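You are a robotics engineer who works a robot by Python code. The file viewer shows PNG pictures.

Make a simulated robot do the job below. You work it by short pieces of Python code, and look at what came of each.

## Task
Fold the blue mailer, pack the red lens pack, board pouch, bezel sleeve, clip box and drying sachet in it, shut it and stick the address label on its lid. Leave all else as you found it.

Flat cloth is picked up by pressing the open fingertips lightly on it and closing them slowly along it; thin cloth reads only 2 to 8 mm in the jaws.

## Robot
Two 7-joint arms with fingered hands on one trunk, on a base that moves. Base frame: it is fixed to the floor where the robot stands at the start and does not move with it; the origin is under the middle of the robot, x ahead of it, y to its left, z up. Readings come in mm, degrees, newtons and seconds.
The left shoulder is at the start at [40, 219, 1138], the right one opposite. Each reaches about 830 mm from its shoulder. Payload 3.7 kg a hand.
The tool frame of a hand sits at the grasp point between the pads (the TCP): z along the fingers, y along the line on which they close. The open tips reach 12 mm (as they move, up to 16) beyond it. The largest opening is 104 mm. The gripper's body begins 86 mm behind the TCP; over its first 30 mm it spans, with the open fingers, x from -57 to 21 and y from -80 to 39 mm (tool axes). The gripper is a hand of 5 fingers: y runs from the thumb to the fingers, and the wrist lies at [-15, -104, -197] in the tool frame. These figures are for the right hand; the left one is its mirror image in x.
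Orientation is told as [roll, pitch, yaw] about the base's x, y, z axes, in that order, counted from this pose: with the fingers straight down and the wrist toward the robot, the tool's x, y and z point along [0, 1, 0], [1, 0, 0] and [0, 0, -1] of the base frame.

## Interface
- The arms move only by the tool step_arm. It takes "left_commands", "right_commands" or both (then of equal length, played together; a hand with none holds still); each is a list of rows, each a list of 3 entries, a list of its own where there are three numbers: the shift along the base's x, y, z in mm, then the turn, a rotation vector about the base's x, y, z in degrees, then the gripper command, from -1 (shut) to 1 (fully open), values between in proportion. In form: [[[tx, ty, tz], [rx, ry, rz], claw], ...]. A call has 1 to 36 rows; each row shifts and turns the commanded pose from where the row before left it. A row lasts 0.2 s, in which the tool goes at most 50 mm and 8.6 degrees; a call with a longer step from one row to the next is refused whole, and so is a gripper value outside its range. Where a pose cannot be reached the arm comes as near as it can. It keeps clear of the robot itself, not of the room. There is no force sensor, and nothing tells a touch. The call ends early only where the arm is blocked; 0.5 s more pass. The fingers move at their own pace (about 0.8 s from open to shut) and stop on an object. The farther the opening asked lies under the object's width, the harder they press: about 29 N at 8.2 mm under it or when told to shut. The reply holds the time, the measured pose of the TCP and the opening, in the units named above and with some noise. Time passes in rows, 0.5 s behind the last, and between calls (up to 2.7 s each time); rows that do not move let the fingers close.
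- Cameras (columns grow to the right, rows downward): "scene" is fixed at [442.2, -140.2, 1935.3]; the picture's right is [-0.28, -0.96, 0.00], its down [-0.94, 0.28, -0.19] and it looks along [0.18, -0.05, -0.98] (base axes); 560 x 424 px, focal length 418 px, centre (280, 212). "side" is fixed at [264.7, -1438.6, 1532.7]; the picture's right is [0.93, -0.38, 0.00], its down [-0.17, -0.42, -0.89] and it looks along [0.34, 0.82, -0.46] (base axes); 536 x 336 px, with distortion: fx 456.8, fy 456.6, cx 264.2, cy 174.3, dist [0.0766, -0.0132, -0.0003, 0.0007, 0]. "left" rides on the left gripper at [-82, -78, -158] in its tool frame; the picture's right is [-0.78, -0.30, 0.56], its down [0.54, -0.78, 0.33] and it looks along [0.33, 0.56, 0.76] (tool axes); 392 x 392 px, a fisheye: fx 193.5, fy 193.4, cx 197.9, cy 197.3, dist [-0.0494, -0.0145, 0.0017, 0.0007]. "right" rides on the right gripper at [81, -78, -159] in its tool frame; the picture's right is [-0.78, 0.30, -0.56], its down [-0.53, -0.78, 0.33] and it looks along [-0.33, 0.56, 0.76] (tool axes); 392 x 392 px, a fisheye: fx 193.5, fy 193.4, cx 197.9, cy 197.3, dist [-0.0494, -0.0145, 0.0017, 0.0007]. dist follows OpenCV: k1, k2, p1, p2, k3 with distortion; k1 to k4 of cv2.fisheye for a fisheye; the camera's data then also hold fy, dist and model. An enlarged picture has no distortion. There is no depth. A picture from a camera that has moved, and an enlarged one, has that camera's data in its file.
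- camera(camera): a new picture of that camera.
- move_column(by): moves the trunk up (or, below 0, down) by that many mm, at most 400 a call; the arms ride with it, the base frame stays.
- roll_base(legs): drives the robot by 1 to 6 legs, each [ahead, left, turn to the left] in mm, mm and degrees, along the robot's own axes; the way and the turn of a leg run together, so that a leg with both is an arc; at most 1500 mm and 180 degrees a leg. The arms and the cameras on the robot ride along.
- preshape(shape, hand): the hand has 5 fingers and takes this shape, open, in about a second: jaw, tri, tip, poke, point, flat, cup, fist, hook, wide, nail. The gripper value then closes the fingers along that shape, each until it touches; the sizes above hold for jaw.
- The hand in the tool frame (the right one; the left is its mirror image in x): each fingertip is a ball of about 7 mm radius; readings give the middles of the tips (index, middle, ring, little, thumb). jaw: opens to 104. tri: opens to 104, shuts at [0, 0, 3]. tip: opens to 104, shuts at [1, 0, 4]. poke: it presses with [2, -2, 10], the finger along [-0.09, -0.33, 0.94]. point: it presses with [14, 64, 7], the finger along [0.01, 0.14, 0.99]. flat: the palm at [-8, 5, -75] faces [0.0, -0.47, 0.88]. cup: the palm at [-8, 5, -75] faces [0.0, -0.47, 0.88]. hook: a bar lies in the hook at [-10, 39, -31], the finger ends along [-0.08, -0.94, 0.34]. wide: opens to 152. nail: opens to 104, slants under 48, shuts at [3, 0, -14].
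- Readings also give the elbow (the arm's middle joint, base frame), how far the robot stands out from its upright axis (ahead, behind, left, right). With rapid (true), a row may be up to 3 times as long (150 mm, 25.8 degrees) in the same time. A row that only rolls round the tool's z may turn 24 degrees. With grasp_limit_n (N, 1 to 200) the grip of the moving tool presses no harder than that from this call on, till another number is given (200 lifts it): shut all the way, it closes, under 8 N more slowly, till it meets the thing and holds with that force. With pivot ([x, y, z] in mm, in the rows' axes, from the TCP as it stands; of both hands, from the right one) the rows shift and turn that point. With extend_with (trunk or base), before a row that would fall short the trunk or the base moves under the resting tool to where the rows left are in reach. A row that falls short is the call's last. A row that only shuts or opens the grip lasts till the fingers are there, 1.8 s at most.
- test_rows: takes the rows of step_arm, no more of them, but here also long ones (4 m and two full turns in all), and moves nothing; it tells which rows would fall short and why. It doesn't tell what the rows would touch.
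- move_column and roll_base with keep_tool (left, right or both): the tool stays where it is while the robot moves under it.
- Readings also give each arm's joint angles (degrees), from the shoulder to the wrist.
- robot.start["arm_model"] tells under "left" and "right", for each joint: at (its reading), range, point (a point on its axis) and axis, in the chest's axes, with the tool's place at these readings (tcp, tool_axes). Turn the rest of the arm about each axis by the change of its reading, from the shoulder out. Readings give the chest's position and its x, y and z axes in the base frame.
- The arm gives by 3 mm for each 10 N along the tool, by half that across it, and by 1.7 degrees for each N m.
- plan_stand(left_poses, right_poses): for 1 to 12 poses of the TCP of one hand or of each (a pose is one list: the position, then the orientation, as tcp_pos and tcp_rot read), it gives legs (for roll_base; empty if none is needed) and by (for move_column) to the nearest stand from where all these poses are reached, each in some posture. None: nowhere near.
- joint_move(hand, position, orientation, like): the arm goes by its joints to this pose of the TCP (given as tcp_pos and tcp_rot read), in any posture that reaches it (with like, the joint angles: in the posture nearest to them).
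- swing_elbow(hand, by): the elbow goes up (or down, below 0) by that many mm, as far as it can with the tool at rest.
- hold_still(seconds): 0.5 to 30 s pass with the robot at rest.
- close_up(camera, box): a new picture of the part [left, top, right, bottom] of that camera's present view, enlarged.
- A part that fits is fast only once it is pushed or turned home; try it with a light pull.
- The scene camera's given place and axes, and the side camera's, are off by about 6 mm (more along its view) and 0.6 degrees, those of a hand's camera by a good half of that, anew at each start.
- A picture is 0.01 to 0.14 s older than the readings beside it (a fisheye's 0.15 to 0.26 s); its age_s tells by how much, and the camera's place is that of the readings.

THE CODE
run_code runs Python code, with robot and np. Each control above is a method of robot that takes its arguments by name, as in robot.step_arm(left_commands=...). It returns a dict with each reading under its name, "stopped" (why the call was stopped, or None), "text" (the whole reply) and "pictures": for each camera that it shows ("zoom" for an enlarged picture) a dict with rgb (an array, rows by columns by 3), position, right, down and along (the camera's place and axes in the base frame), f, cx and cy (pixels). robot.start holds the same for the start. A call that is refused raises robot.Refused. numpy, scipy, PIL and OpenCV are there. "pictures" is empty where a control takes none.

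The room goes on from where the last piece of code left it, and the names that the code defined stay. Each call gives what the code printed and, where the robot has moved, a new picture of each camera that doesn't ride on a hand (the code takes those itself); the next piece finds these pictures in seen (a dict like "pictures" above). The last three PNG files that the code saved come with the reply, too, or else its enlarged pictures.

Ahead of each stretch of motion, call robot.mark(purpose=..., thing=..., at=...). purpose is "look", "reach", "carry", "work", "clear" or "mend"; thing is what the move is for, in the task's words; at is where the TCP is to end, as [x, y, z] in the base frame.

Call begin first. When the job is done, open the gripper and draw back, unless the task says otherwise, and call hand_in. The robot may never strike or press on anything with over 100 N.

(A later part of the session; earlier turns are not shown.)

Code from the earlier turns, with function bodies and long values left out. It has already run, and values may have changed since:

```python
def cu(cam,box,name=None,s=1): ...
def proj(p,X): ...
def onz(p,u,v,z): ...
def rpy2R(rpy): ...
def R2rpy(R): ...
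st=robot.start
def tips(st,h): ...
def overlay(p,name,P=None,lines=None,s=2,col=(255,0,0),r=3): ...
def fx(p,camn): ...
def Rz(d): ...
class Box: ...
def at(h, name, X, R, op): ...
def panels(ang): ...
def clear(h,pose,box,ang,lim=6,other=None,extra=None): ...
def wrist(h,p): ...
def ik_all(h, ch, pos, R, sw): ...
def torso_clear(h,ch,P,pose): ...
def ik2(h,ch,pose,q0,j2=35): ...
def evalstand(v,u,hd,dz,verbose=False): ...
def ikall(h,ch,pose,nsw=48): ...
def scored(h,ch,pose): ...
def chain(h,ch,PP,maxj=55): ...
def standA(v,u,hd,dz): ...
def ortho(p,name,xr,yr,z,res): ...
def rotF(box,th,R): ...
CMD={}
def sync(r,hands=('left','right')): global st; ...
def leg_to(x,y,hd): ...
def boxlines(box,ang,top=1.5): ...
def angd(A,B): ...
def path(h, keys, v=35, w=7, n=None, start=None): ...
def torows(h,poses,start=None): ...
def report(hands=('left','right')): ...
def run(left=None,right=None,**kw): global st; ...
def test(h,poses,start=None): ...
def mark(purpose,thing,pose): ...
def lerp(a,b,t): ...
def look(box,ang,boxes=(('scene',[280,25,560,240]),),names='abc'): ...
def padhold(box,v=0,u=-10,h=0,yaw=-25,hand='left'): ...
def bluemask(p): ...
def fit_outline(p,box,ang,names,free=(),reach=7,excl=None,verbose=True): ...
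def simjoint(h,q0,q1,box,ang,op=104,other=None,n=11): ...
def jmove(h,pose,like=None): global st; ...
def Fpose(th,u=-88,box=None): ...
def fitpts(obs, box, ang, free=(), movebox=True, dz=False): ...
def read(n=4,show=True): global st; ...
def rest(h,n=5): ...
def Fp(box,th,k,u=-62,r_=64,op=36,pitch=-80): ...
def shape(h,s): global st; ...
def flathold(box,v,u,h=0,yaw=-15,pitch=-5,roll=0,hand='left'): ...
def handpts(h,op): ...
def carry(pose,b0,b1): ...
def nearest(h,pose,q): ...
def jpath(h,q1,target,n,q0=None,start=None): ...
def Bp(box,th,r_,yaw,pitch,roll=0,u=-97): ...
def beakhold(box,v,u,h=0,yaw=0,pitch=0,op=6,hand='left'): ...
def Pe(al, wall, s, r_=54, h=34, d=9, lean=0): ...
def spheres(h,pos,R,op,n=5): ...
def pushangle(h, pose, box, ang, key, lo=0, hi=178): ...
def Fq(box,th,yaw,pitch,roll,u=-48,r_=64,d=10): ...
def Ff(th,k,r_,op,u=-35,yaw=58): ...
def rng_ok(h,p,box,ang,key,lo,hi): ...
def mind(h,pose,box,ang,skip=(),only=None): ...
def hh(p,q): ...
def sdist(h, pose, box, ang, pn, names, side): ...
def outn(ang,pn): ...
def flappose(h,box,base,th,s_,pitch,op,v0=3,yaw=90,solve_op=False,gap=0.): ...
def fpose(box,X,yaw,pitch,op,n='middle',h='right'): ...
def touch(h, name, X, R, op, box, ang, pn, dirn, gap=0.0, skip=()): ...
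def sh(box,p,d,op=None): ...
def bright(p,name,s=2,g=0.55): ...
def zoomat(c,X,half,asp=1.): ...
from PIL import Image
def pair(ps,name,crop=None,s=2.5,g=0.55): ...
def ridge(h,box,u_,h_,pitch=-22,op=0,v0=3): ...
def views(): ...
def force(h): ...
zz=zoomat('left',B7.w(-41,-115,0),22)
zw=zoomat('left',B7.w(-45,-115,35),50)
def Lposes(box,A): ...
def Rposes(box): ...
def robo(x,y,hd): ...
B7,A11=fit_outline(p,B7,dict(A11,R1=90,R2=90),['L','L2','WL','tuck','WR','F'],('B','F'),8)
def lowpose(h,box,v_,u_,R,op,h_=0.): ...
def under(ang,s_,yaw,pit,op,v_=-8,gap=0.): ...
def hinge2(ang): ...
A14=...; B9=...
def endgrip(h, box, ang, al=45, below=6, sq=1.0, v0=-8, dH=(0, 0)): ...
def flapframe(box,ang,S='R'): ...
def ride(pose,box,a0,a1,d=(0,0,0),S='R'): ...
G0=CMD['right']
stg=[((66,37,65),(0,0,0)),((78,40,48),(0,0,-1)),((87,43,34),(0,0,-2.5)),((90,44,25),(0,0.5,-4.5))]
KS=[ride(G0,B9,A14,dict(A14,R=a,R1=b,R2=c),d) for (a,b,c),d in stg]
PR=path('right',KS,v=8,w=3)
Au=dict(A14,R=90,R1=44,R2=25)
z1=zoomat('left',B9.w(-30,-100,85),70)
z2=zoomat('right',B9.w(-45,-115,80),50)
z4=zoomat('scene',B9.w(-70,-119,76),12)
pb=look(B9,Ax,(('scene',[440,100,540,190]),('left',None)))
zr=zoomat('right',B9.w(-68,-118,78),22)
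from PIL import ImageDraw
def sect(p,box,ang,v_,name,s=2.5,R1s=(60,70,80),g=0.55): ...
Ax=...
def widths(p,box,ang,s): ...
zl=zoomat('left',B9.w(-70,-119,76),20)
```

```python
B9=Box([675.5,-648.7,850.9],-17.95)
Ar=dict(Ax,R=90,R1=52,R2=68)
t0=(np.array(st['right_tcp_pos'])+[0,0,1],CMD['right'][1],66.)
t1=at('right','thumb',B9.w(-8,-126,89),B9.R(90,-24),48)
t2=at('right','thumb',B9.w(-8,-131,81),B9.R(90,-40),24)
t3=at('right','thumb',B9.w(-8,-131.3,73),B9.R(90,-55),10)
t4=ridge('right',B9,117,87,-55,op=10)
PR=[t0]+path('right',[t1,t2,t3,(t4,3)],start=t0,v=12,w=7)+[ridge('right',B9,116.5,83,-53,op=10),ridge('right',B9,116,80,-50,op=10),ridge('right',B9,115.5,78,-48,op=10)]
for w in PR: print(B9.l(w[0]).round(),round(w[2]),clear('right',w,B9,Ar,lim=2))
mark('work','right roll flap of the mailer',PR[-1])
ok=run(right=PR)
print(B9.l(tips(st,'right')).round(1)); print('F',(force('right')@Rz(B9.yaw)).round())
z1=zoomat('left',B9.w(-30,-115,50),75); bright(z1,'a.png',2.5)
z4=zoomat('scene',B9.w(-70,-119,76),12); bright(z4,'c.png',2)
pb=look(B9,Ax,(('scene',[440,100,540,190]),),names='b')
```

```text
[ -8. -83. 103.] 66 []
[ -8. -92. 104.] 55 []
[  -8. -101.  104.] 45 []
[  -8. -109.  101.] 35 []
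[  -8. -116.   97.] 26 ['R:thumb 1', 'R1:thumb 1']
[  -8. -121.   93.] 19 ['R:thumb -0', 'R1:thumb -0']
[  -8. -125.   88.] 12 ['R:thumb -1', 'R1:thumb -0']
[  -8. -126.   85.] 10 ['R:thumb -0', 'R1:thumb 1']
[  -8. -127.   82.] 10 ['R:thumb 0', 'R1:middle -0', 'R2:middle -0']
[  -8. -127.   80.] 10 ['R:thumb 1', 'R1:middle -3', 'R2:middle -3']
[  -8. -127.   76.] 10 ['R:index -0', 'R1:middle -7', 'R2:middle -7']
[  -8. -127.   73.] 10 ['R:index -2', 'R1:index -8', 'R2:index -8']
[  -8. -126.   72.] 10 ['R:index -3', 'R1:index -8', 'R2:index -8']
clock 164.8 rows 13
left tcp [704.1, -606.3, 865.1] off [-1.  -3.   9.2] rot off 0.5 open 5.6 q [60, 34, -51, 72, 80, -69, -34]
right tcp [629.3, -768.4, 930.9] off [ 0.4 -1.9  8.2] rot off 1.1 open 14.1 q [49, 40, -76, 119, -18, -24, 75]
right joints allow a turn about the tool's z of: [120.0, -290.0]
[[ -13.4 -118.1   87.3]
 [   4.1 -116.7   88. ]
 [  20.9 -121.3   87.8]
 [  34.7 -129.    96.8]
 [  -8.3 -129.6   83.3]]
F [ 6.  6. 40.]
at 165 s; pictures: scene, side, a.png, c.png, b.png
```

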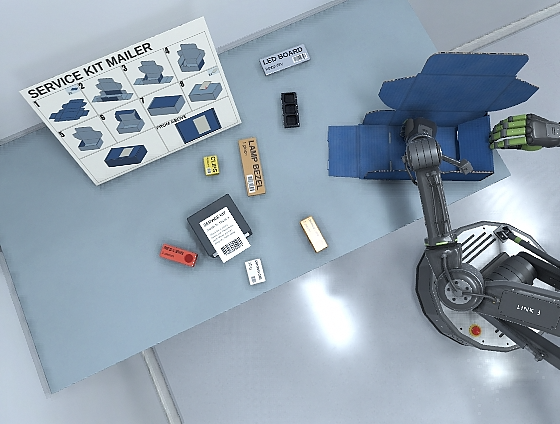

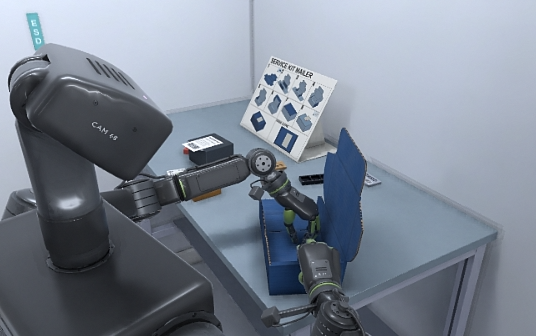

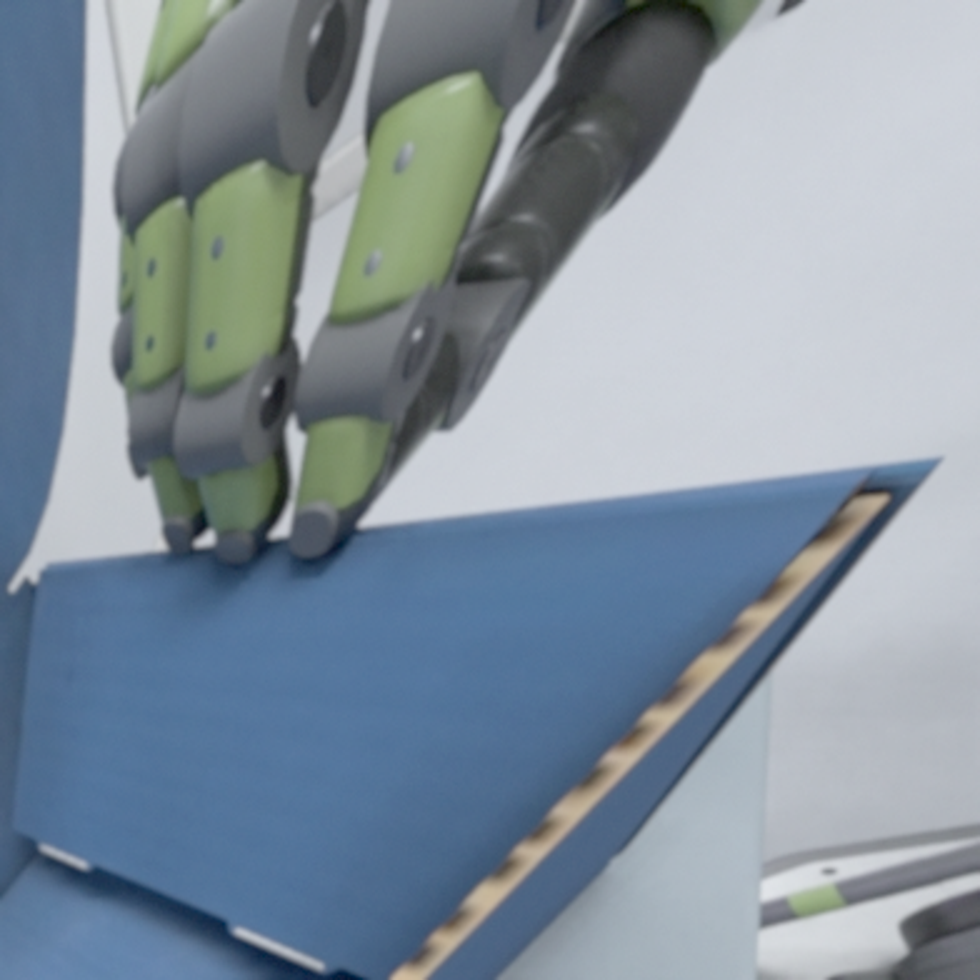

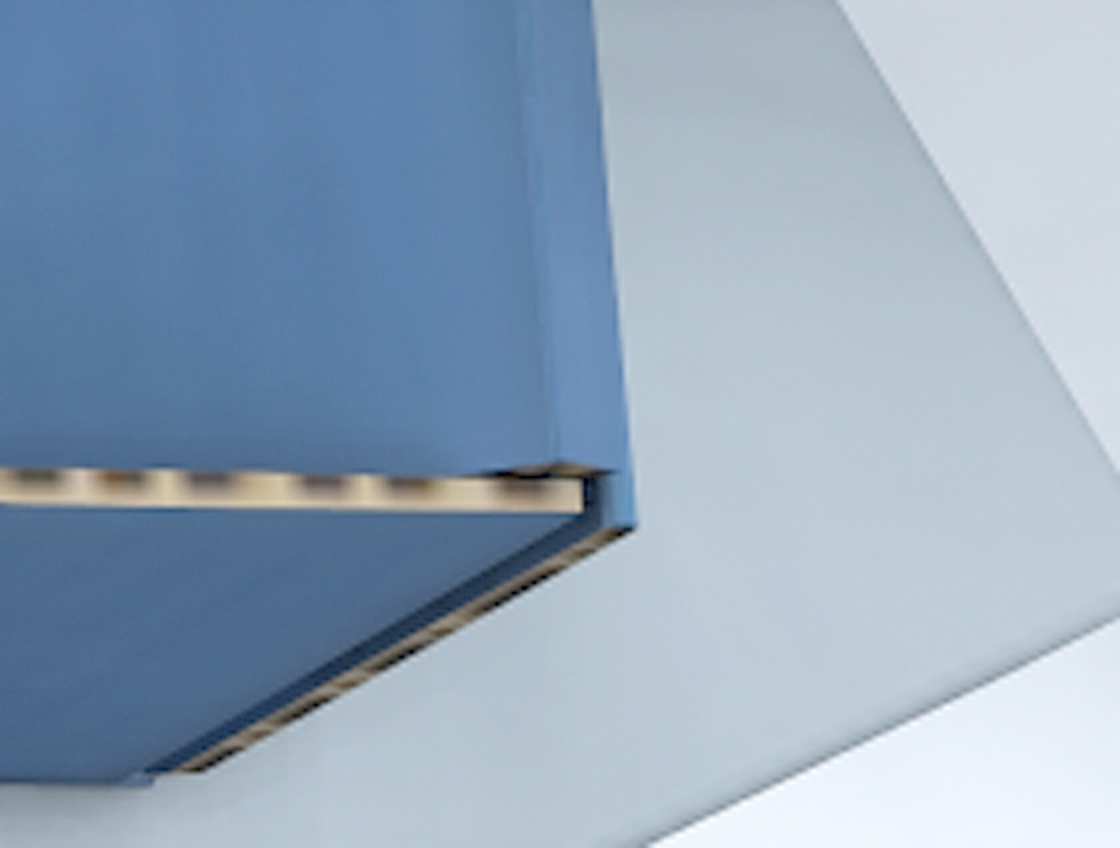

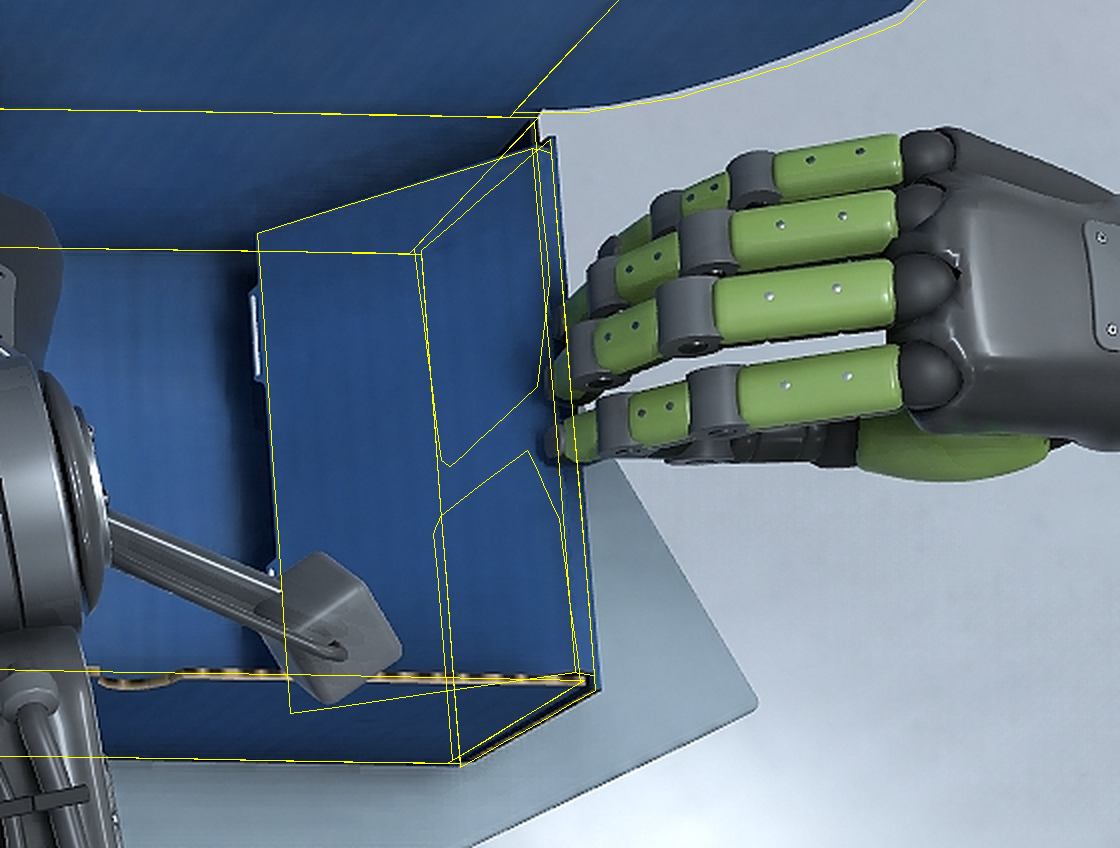

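```python
Rnow=(np.array(st['right_tcp_pos']),rpy2R(st['right_tcp_rot']),10.)
Rp=B9.R(-20,-10,-28)
def pushpose(h,box,ang,R,s_,v_=9,S='R'):
    poly=panels(ang)[S+'2']; n=outn(ang,S+'2'); a=(poly[0]+poly[1])/2; e=(poly[2]+poly[3])/2-a; e/=np.linalg.norm(e)
    return at(h,'index',box.w(a+e*s_+n*9.5+[v_,0,0]),R,6.)
KP=[pushpose('left',B9,dict(Ax,R1=a,R2=b),Rp,s_) for (a,b),s_ in [((70,64),52),((76,74),52),((79,86),52),((80,93),52)]]
l0=(CMD['left'][0]+[0,0,14],CMD['left'][1],6.)
l1=(B9.w(10,-5,48),B9.R(-20,-5,-16),6.)
PL=[l0]+path('left',[l1,sh(B9,KP[0],(0,10,6)),(KP[1],10),(KP[2],8),(KP[3],5)],start=l0,v=32)
for q in KP: print(B9.l(q[0]).round(1))
for q in PL: print(B9.l(q[0]).round(),clear('left',q,B9,Ax,lim=3),round(hh(Rnow,q)))
ok=run(left=PL)
def flapviews(box):
    print('F',(force('right')@Rz(box.yaw)).round(),(force('left')@Rz(box.yaw)).round())
    print(box.l(tips(st,'right')).round(1)); print(box.l(tips(st,'left')).round(1))
    global zz,zw
    zz=zoomat('left',box.w(-41,-112,0),24); bright(zz,'a.png',2.5)
    zw=zoomat('left',box.w(-45,-115,35),50); overlay(zw,'b.png',lines=boxlines(box,dict(A11,R1=90,R2=90),0),s=2.5)
flapviews(B9)
```

```text
[  2.1 -60.9  48.1]
[  2.1 -70.5  36.5]
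[  2.1 -82.1  28.7]
[  2.1 -89.   26. ]
[14. 52. 19.] [] 133
[13. 31. 33.] [] 118
[11.  8. 44.] [] 100
[  9. -15.  50.] [] 80
[  4. -40.  53.] [] 56
[  2. -55.  53.] [] 42
[  2. -62.  47.] ['R2:indexN -2'] 37
[  2. -68.  40.] ['R2:index -8'] 33
[  2. -74.  34.] ['R2:thumb -10'] 29
[  2. -80.  30.] ['R2:thumb -9'] 24
[  2. -85.  27.] ['R2:thumb -11'] 21
[  2. -89.  26.] ['R2:thumb -11'] 18
clock 167.6 rows 12
left tcp [648.1, -733.6, 878.8] off [-2.   0.4  1.9] rot off 0.4 open 5.7 q [49, 32, -44, 82, 97, -72, -23]
right tcp [629.5, -768.1, 930.4] off [ 0.6 -1.6  7.7] rot off 1.0 open 14.6 q [49, 40, -76, 119, -18, -24, 75]
left joints allow a turn about the tool's z of: [70.0, -190.0]
F [ 7.  7. 38.] [-13.  -4.   8.]
[[ -13.3 -117.7   86.8]
 [   4.2 -116.3   87.5]
 [  21.  -120.9   87.2]
 [  34.8 -128.6   96.2]
 [  -8.  -129.3   84.6]]
[[  6.2 -98.9  29.1]
 [ 14.  -85.5  21.5]
 [ 20.1 -69.8  16.4]
 [ 27.5 -53.3  20.4]
 [-11.1 -86.4  22.5]]
at 168 s; pictures: scene, side, a.png, b.png
```

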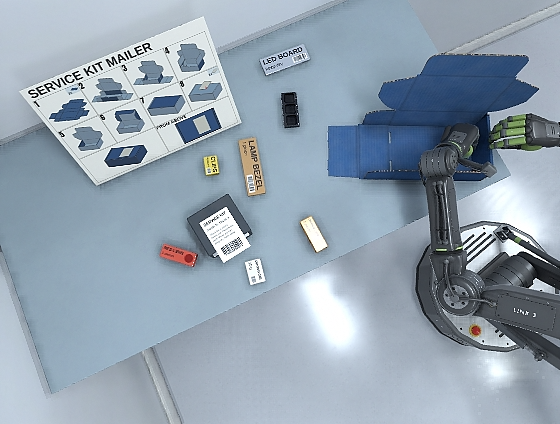

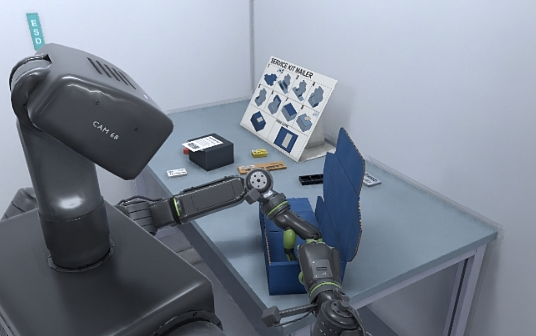

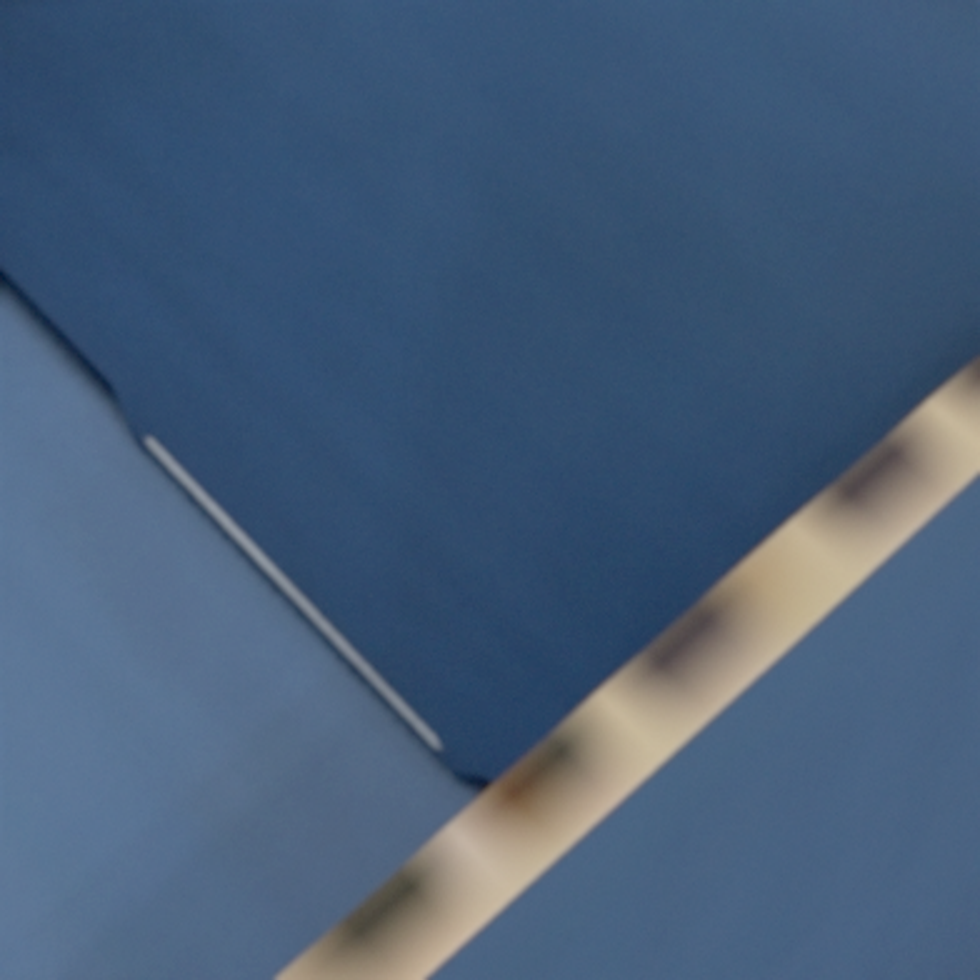

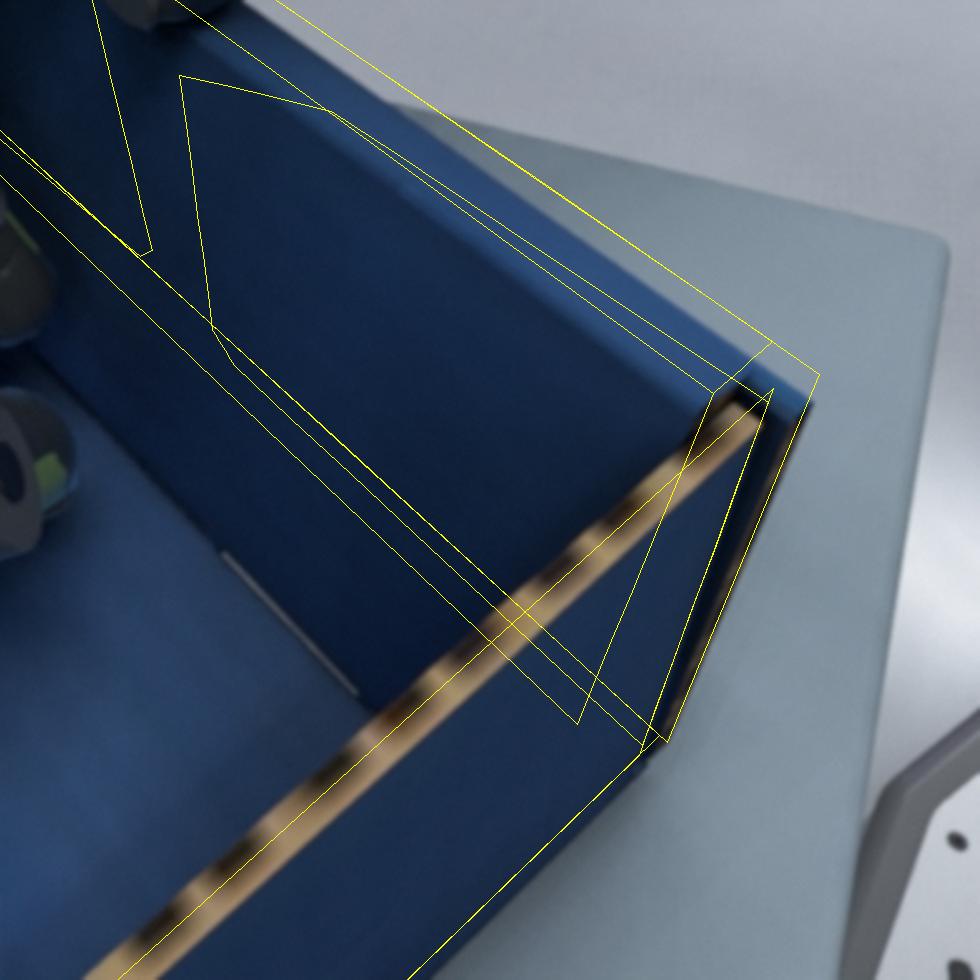

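```python
PR=[ridge('right',B9,115.5,78,-43,op=10),ridge('right',B9,115,77.5,-38,op=10),ridge('right',B9,115,77,-38,op=10)]
ok=run(right=PR)
flapviews(B9)
z4=zoomat('scene',B9.w(60,-119,76),16); bright(z4,'c.png',2)
```

```text
clock 168.5 rows 3
left tcp [647.8, -733.3, 878.3] off [-2.3  0.7  1.4] rot off 0.4 open 6.0 q [49, 32, -44, 82, 97, -72, -23]
right tcp [629.2, -767.3, 932.9] off [ 0.4 -0.4  9.2] rot off 1.1 open 13.8 q [66, 40, -88, 121, 1, -32, 71]
right joints allow a turn about the tool's z of: [100.0, -220.0]
F [ 3. 14. 42.] [-16.  -2.   6.]
[[ -13.8 -115.9   87.4]
 [   3.4 -116.1   87.9]
 [  20.9 -119.6   89.1]
 [  35.1 -127.1   98.7]
 [  -8.8 -128.    86.3]]
[[  5.5 -98.7  28. ]
 [ 13.6 -85.3  21. ]
 [ 19.8 -69.6  16. ]
 [ 27.2 -53.1  20. ]
 [-11.4 -86.2  22. ]]
at 169 s; pictures: scene, side, a.png, b.png, c.png
```

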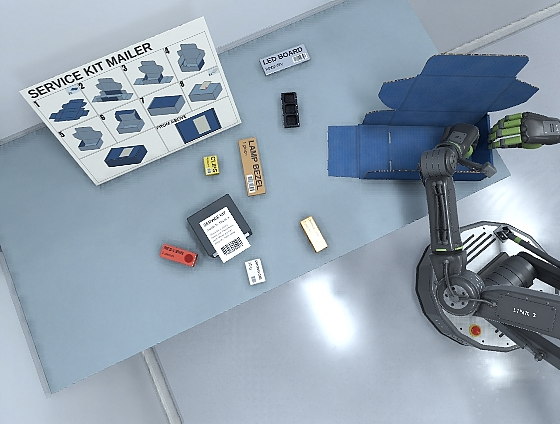

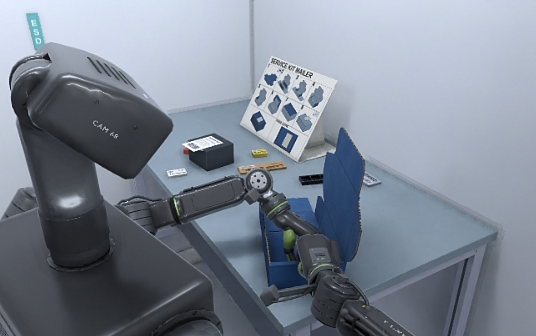

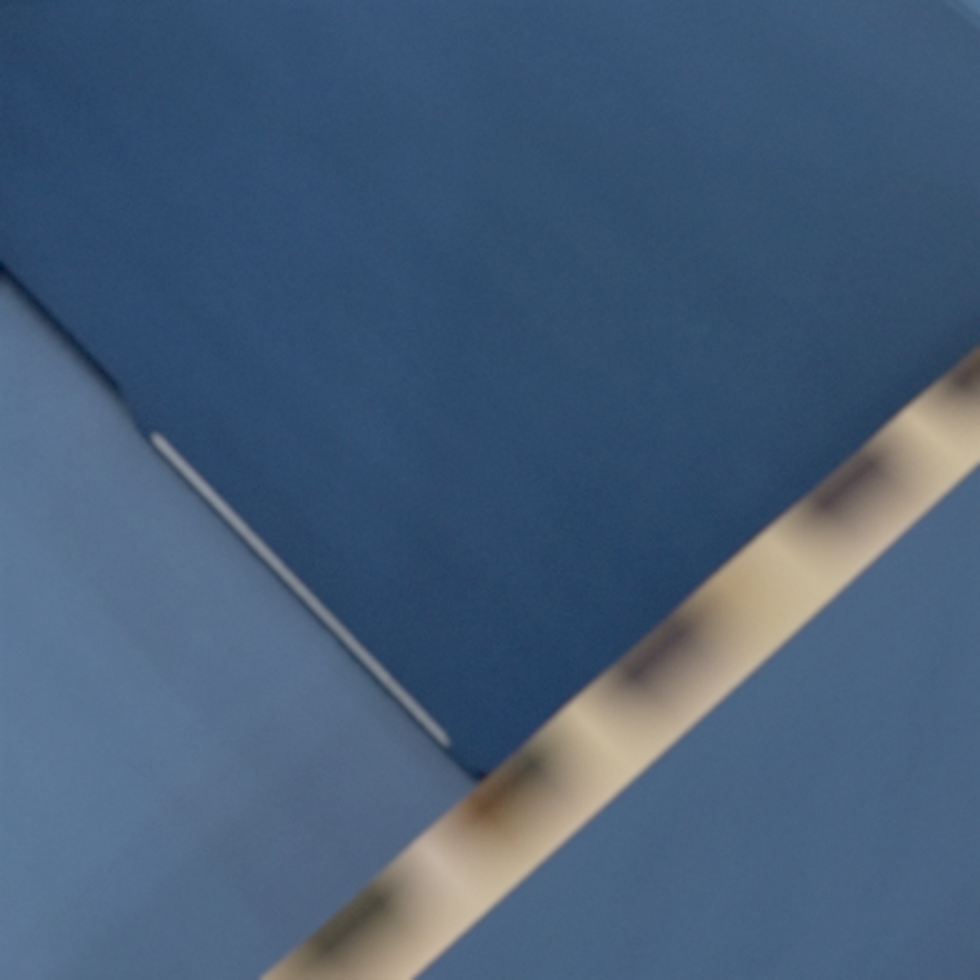

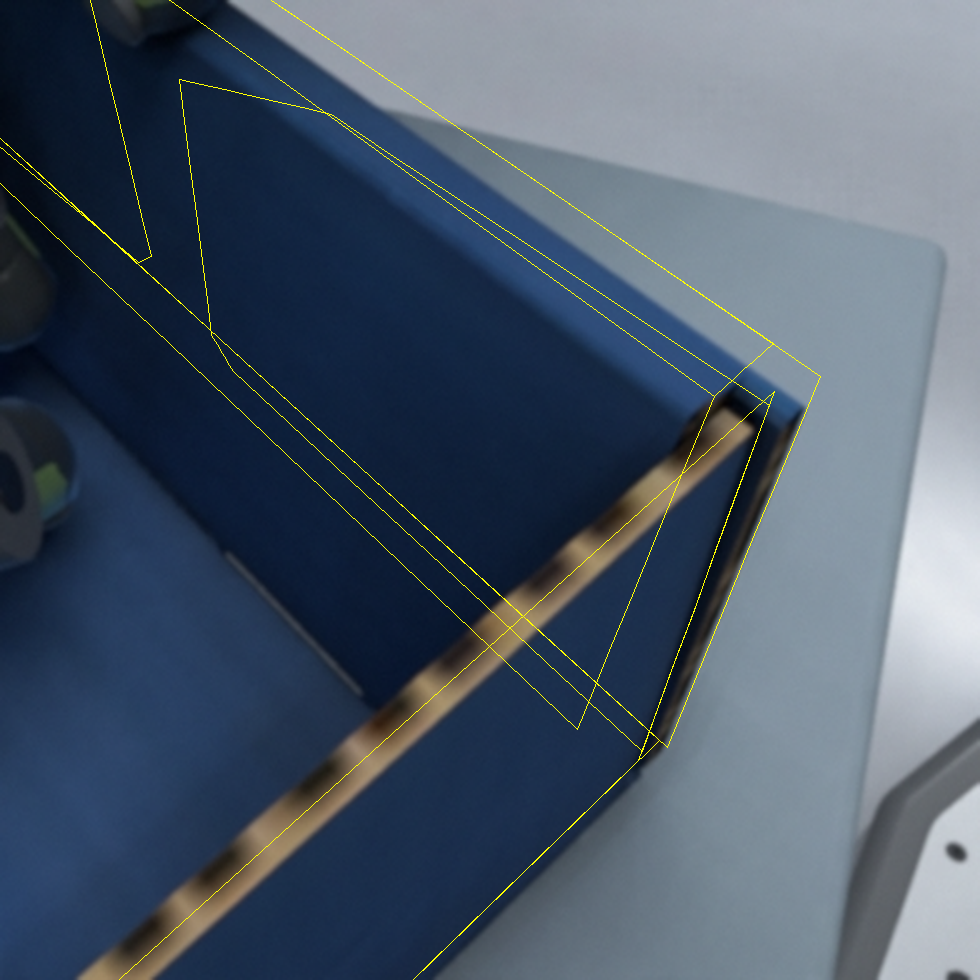

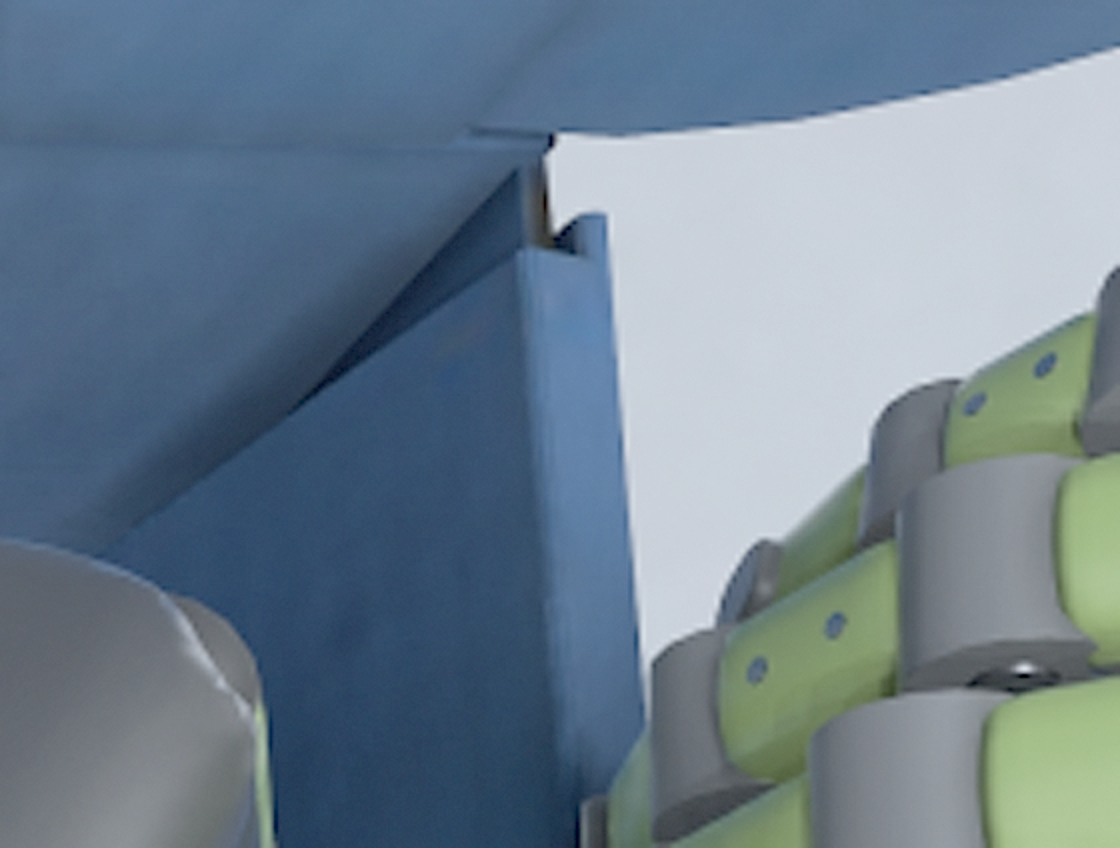

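```python
ok=run(left=[(B9.w(2.1,u_,25.5),Rp,6.) for u_ in (-94,-98,-101)])
flapviews(B9)
z4=zoomat('scene',B9.w(60,-119,76),16); bright(z4,'c.png',2)
```

```text
clock 169.6 rows 3
left tcp [647.5, -738.4, 878.5] off [1.1 7.  2.1] rot off 0.8 open 5.8 q [48, 32, -44, 84, 95, -71, -21]
right tcp [628.9, -767.5, 934.0] off [ 0.1 -0.6 10.3] rot off 1.1 open 13.3 q [66, 40, -88, 121, 1, -33, 71]
left joints allow a turn about the tool's z of: [70.0, -190.0]
F [ 2. 14. 47.] [-8. 38. -1.]
[[ -14.1 -116.2   88.5]
 [   3.1 -116.4   89. ]
 [  19.9 -121.2   89.5]
 [  34.9 -127.3   99.7]
 [  -9.  -128.9   86.1]]
[[   6.1 -101.6   29.1]
 [  14.9  -90.2   21.3]
 [  21.   -74.4   16.3]
 [  28.2  -57.8   20.4]
 [ -10.1  -91.2   22.2]]
at 170 s; pictures: scene, side, a.png, b.png, c.png
```

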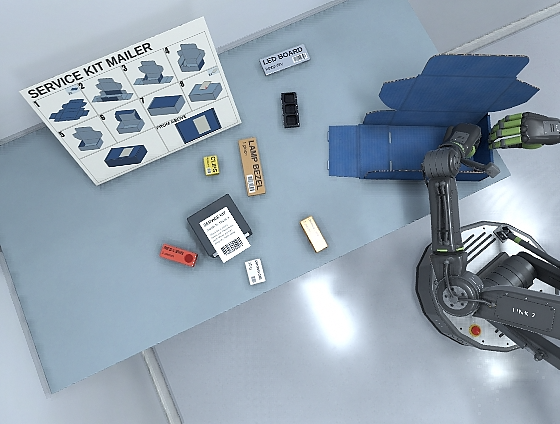

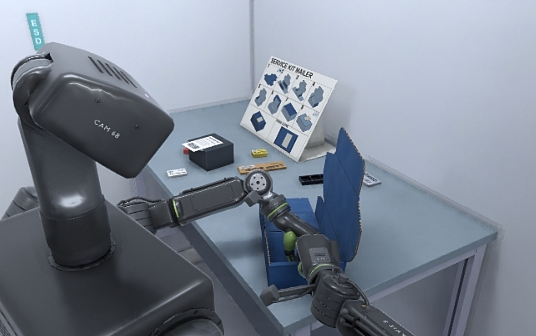

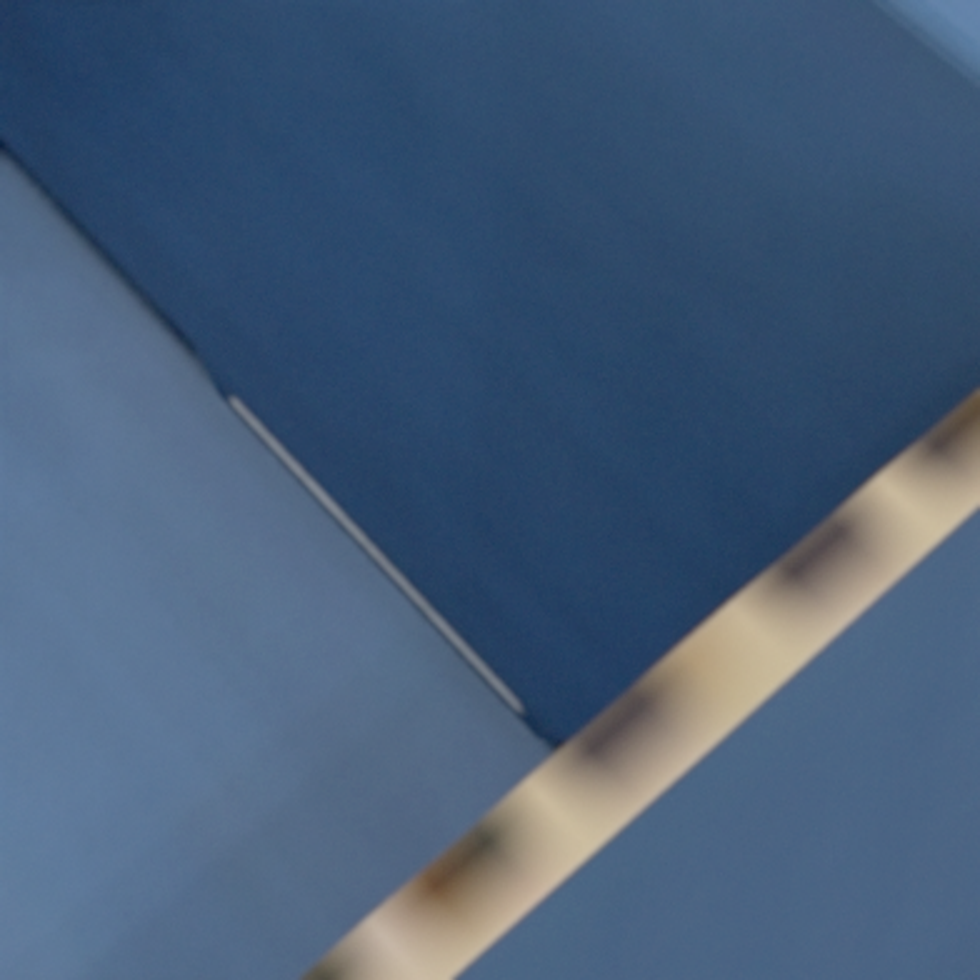

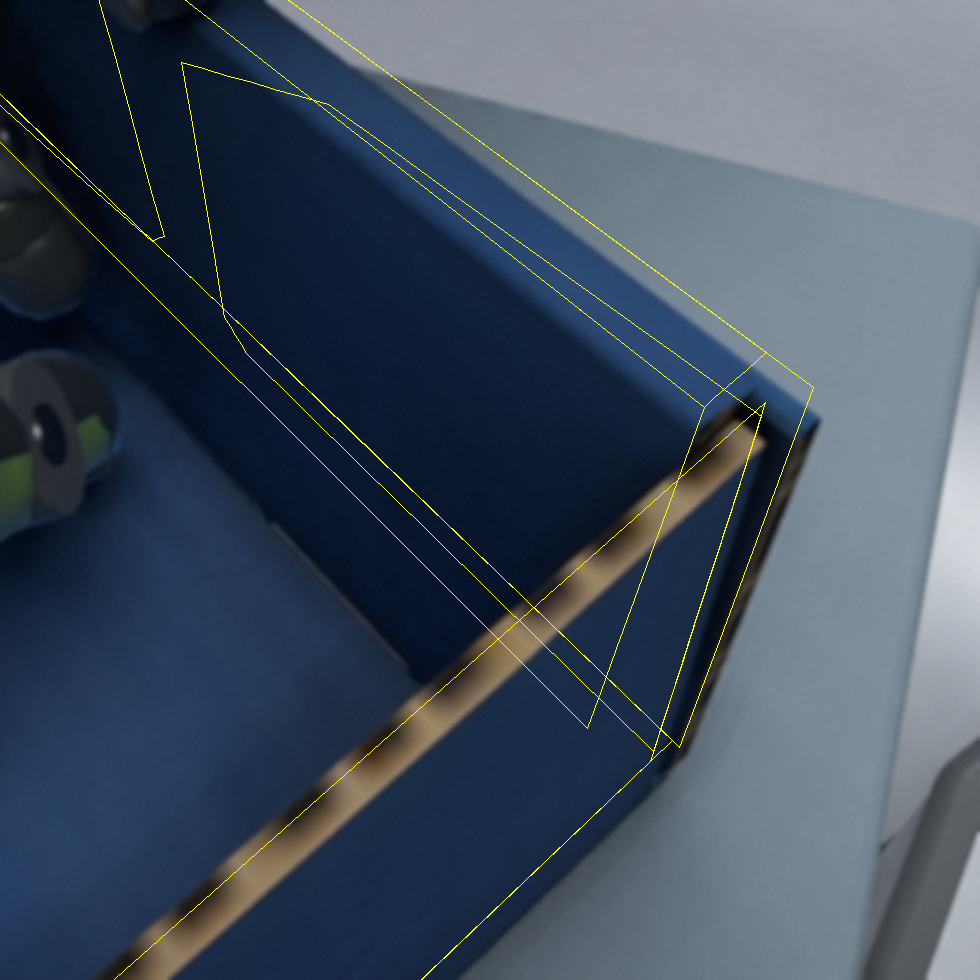

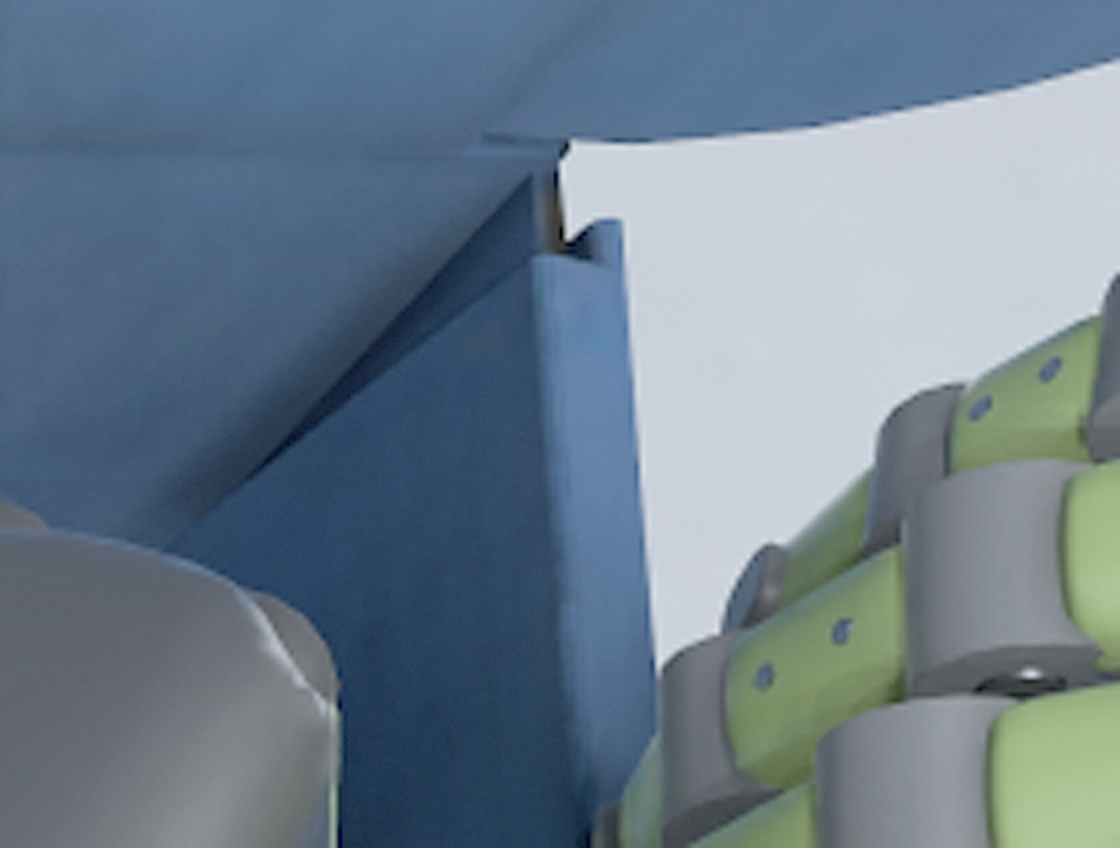

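```python
ok=run(right=[ridge('right',B9,115.5,80.5,-38,op=10),ridge('right',B9,116,84,-38,op=10),ridge('right',B9,116,85,-38,op=10)])
flapviews(B9)
z4=zoomat('scene',B9.w(60,-119,76),16); bright(z4,'c.png',2)
```

```text
clock 170.5 rows 3
left tcp [646.2, -741.3, 878.1] off [-0.2  4.1  1.7] rot off 0.5 open 5.8 q [48, 32, -44, 84, 96, -71, -21]
right tcp [628.5, -767.8, 937.8] off [0.  0.1 6.1] rot off 0.4 open 12.9 q [67, 40, -88, 122, 3, -33, 70]
right joints allow a turn about the tool's z of: [100.0, -220.0]
F [-0. 10. 28.] [-10.  20.   2.]
[[ -13.6 -117.4   91.3]
 [   2.9 -116.7   92.6]
 [  19.9 -121.3   91.9]
 [  34.7 -127.6  103.3]
 [  -9.2 -130.3   87.7]]
[[   5.9 -105.9   27.8]
 [  14.6  -93.4   20.9]
 [  20.7  -77.7   15.8]
 [  28.   -61.1   19.8]
 [ -10.5  -94.3   21.8]]
at 171 s; pictures: scene, side, a.png, b.png, c.png
```

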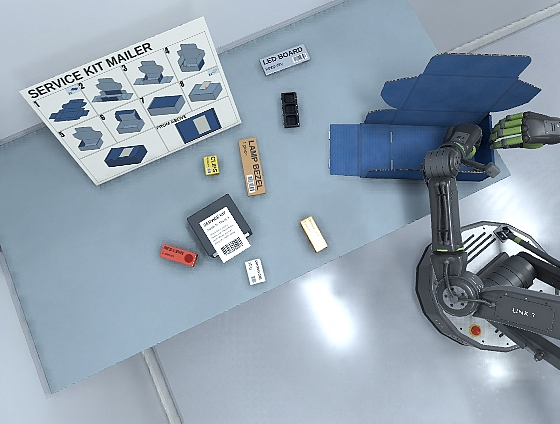

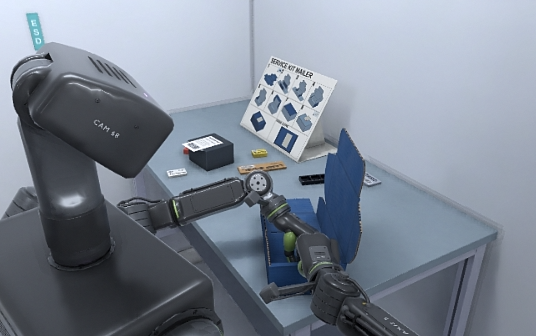

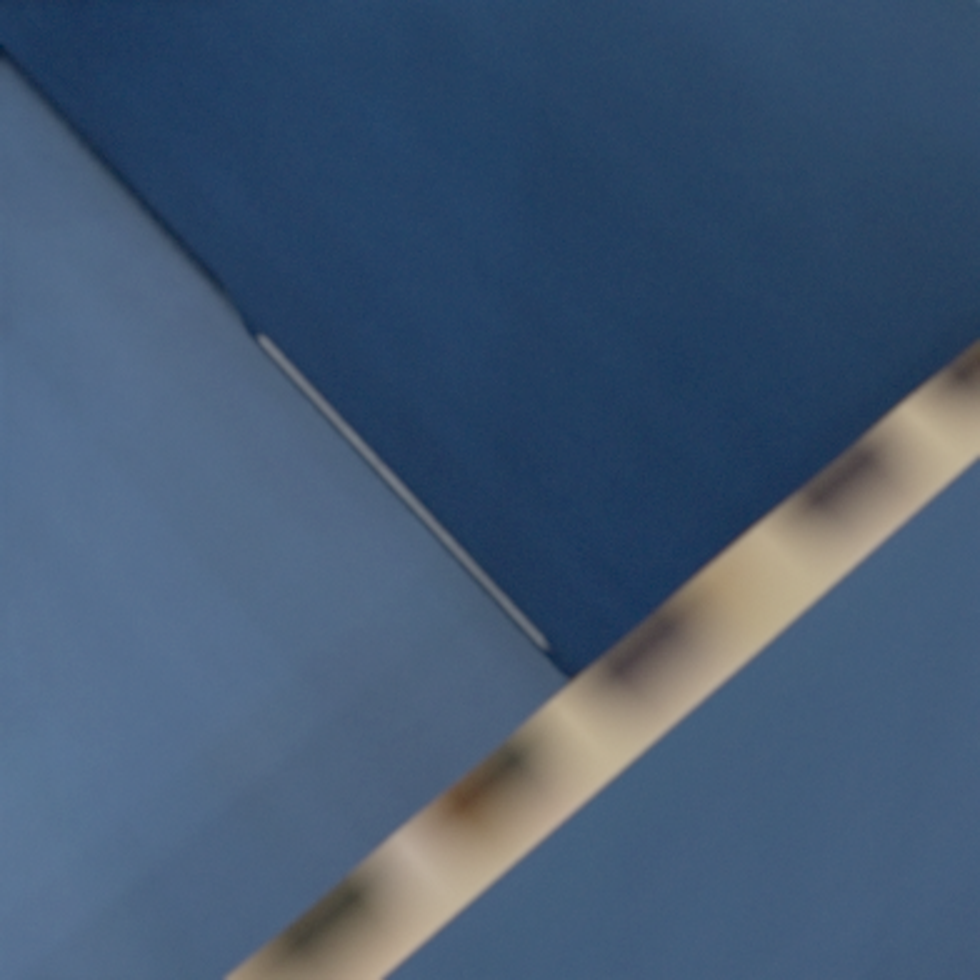

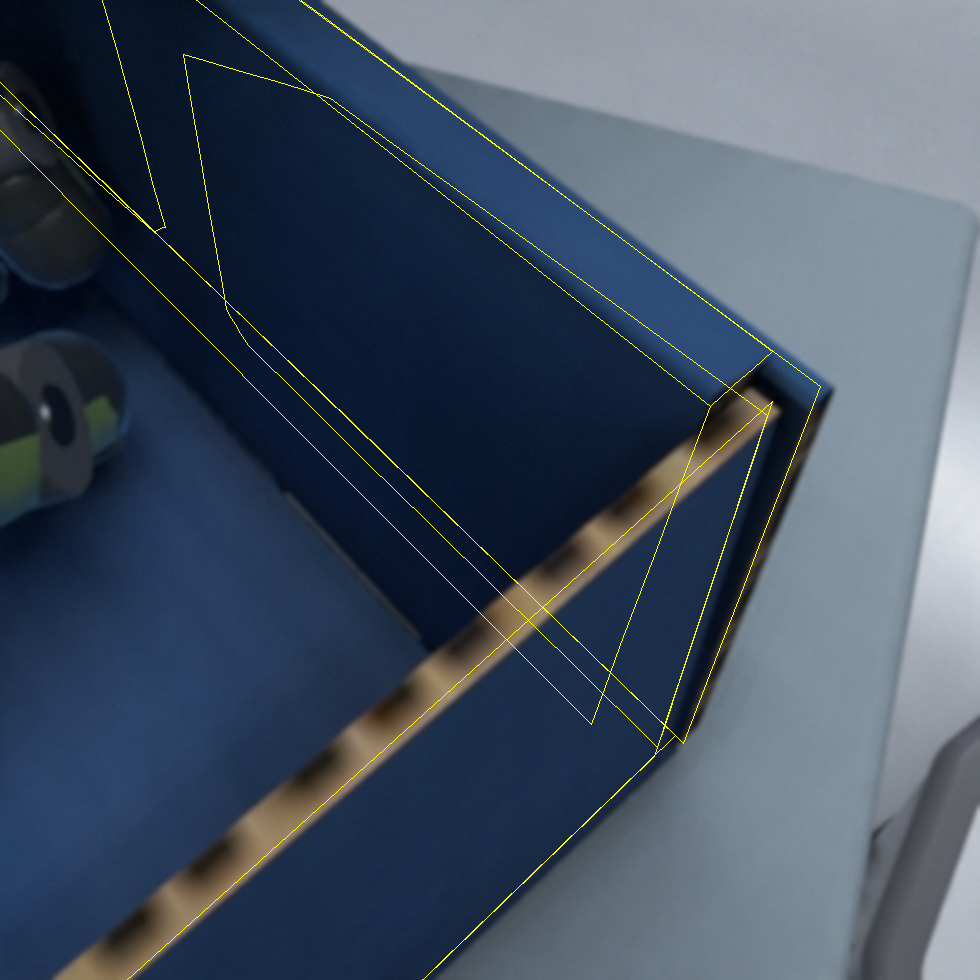

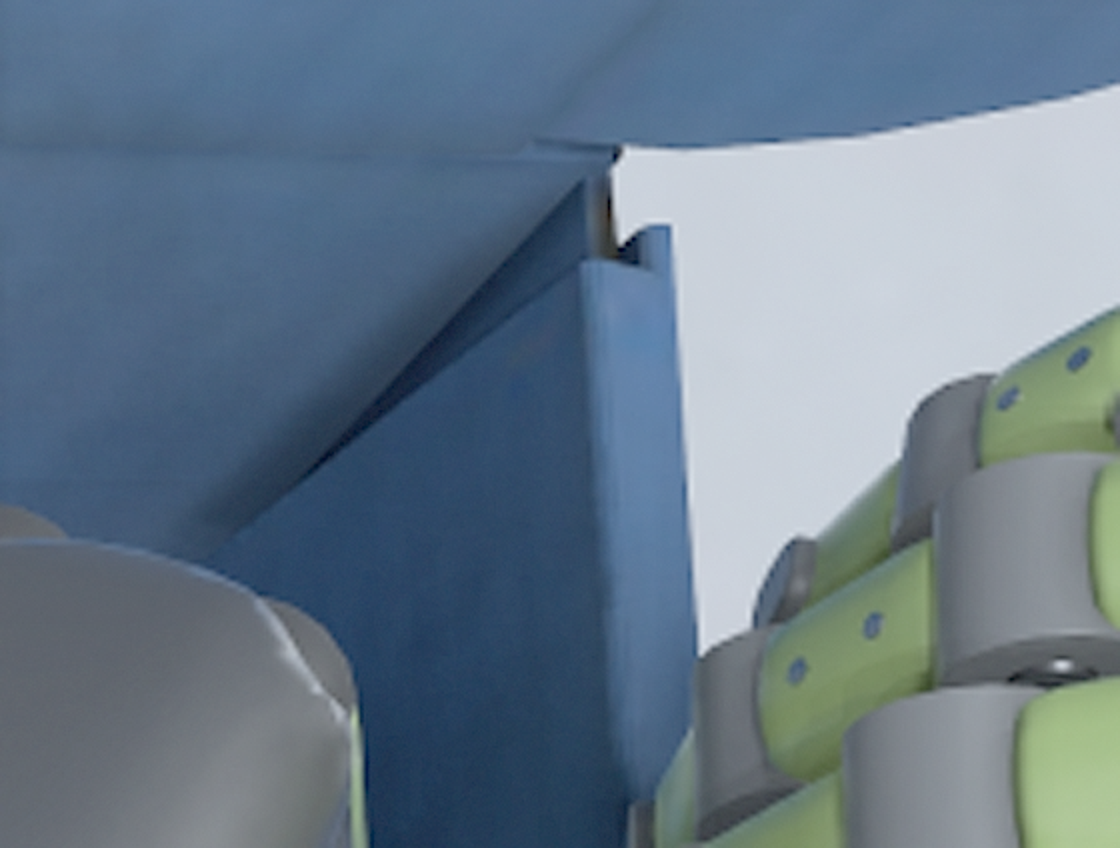

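```python
p=fx(cu('scene',[320,40,560,220]),'scene')
B10,A15=fit_outline(p,B9,dict(Ax,R1=80,R2=94,B=84),['L','L2','WL','tuck','WR'],('B',),8)
overlay(p,'a.png',lines=boxlines(B10,A15,0),s=2)
for uv in [(262,338),(545,645)]:
    X=onz(zz,uv[0]/2.5,uv[1]/2.5,850.9+1.2); print('stripe',B10.l(X).round(1))
print(B10.l(tips(st,'right')).round(1),B10.l(CMD['left'][0]).round(1),B10.l(st['left_tcp_pos']).round(1))
z2=zoomat('right',B10.w(-15,-122,78),40); bright(z2,'b.png',2.5)
z3=zoomat('side',B10.w(-20,-122,50),45); overlay(z3,'c.png',lines=boxlines(B10,A15,0),s=2)
```

```text
fit [675.26, -652.08, -18.87, 84.43] n 133 med 0.49
stripe [ -27.8 -105.2    1.2]
stripe [ -51.4 -105.2    1.2]
[[ -12.6 -114.3   91.3]
 [   3.9 -113.4   92.6]
 [  21.  -117.7   91.9]
 [  35.9 -123.8  103.3]
 [  -8.  -127.2   87.7]] [  2.9 -97.7  25.5] [  1.4 -93.8  27.2]
at 171 s; pictures: a.png, b.png, c.png
```

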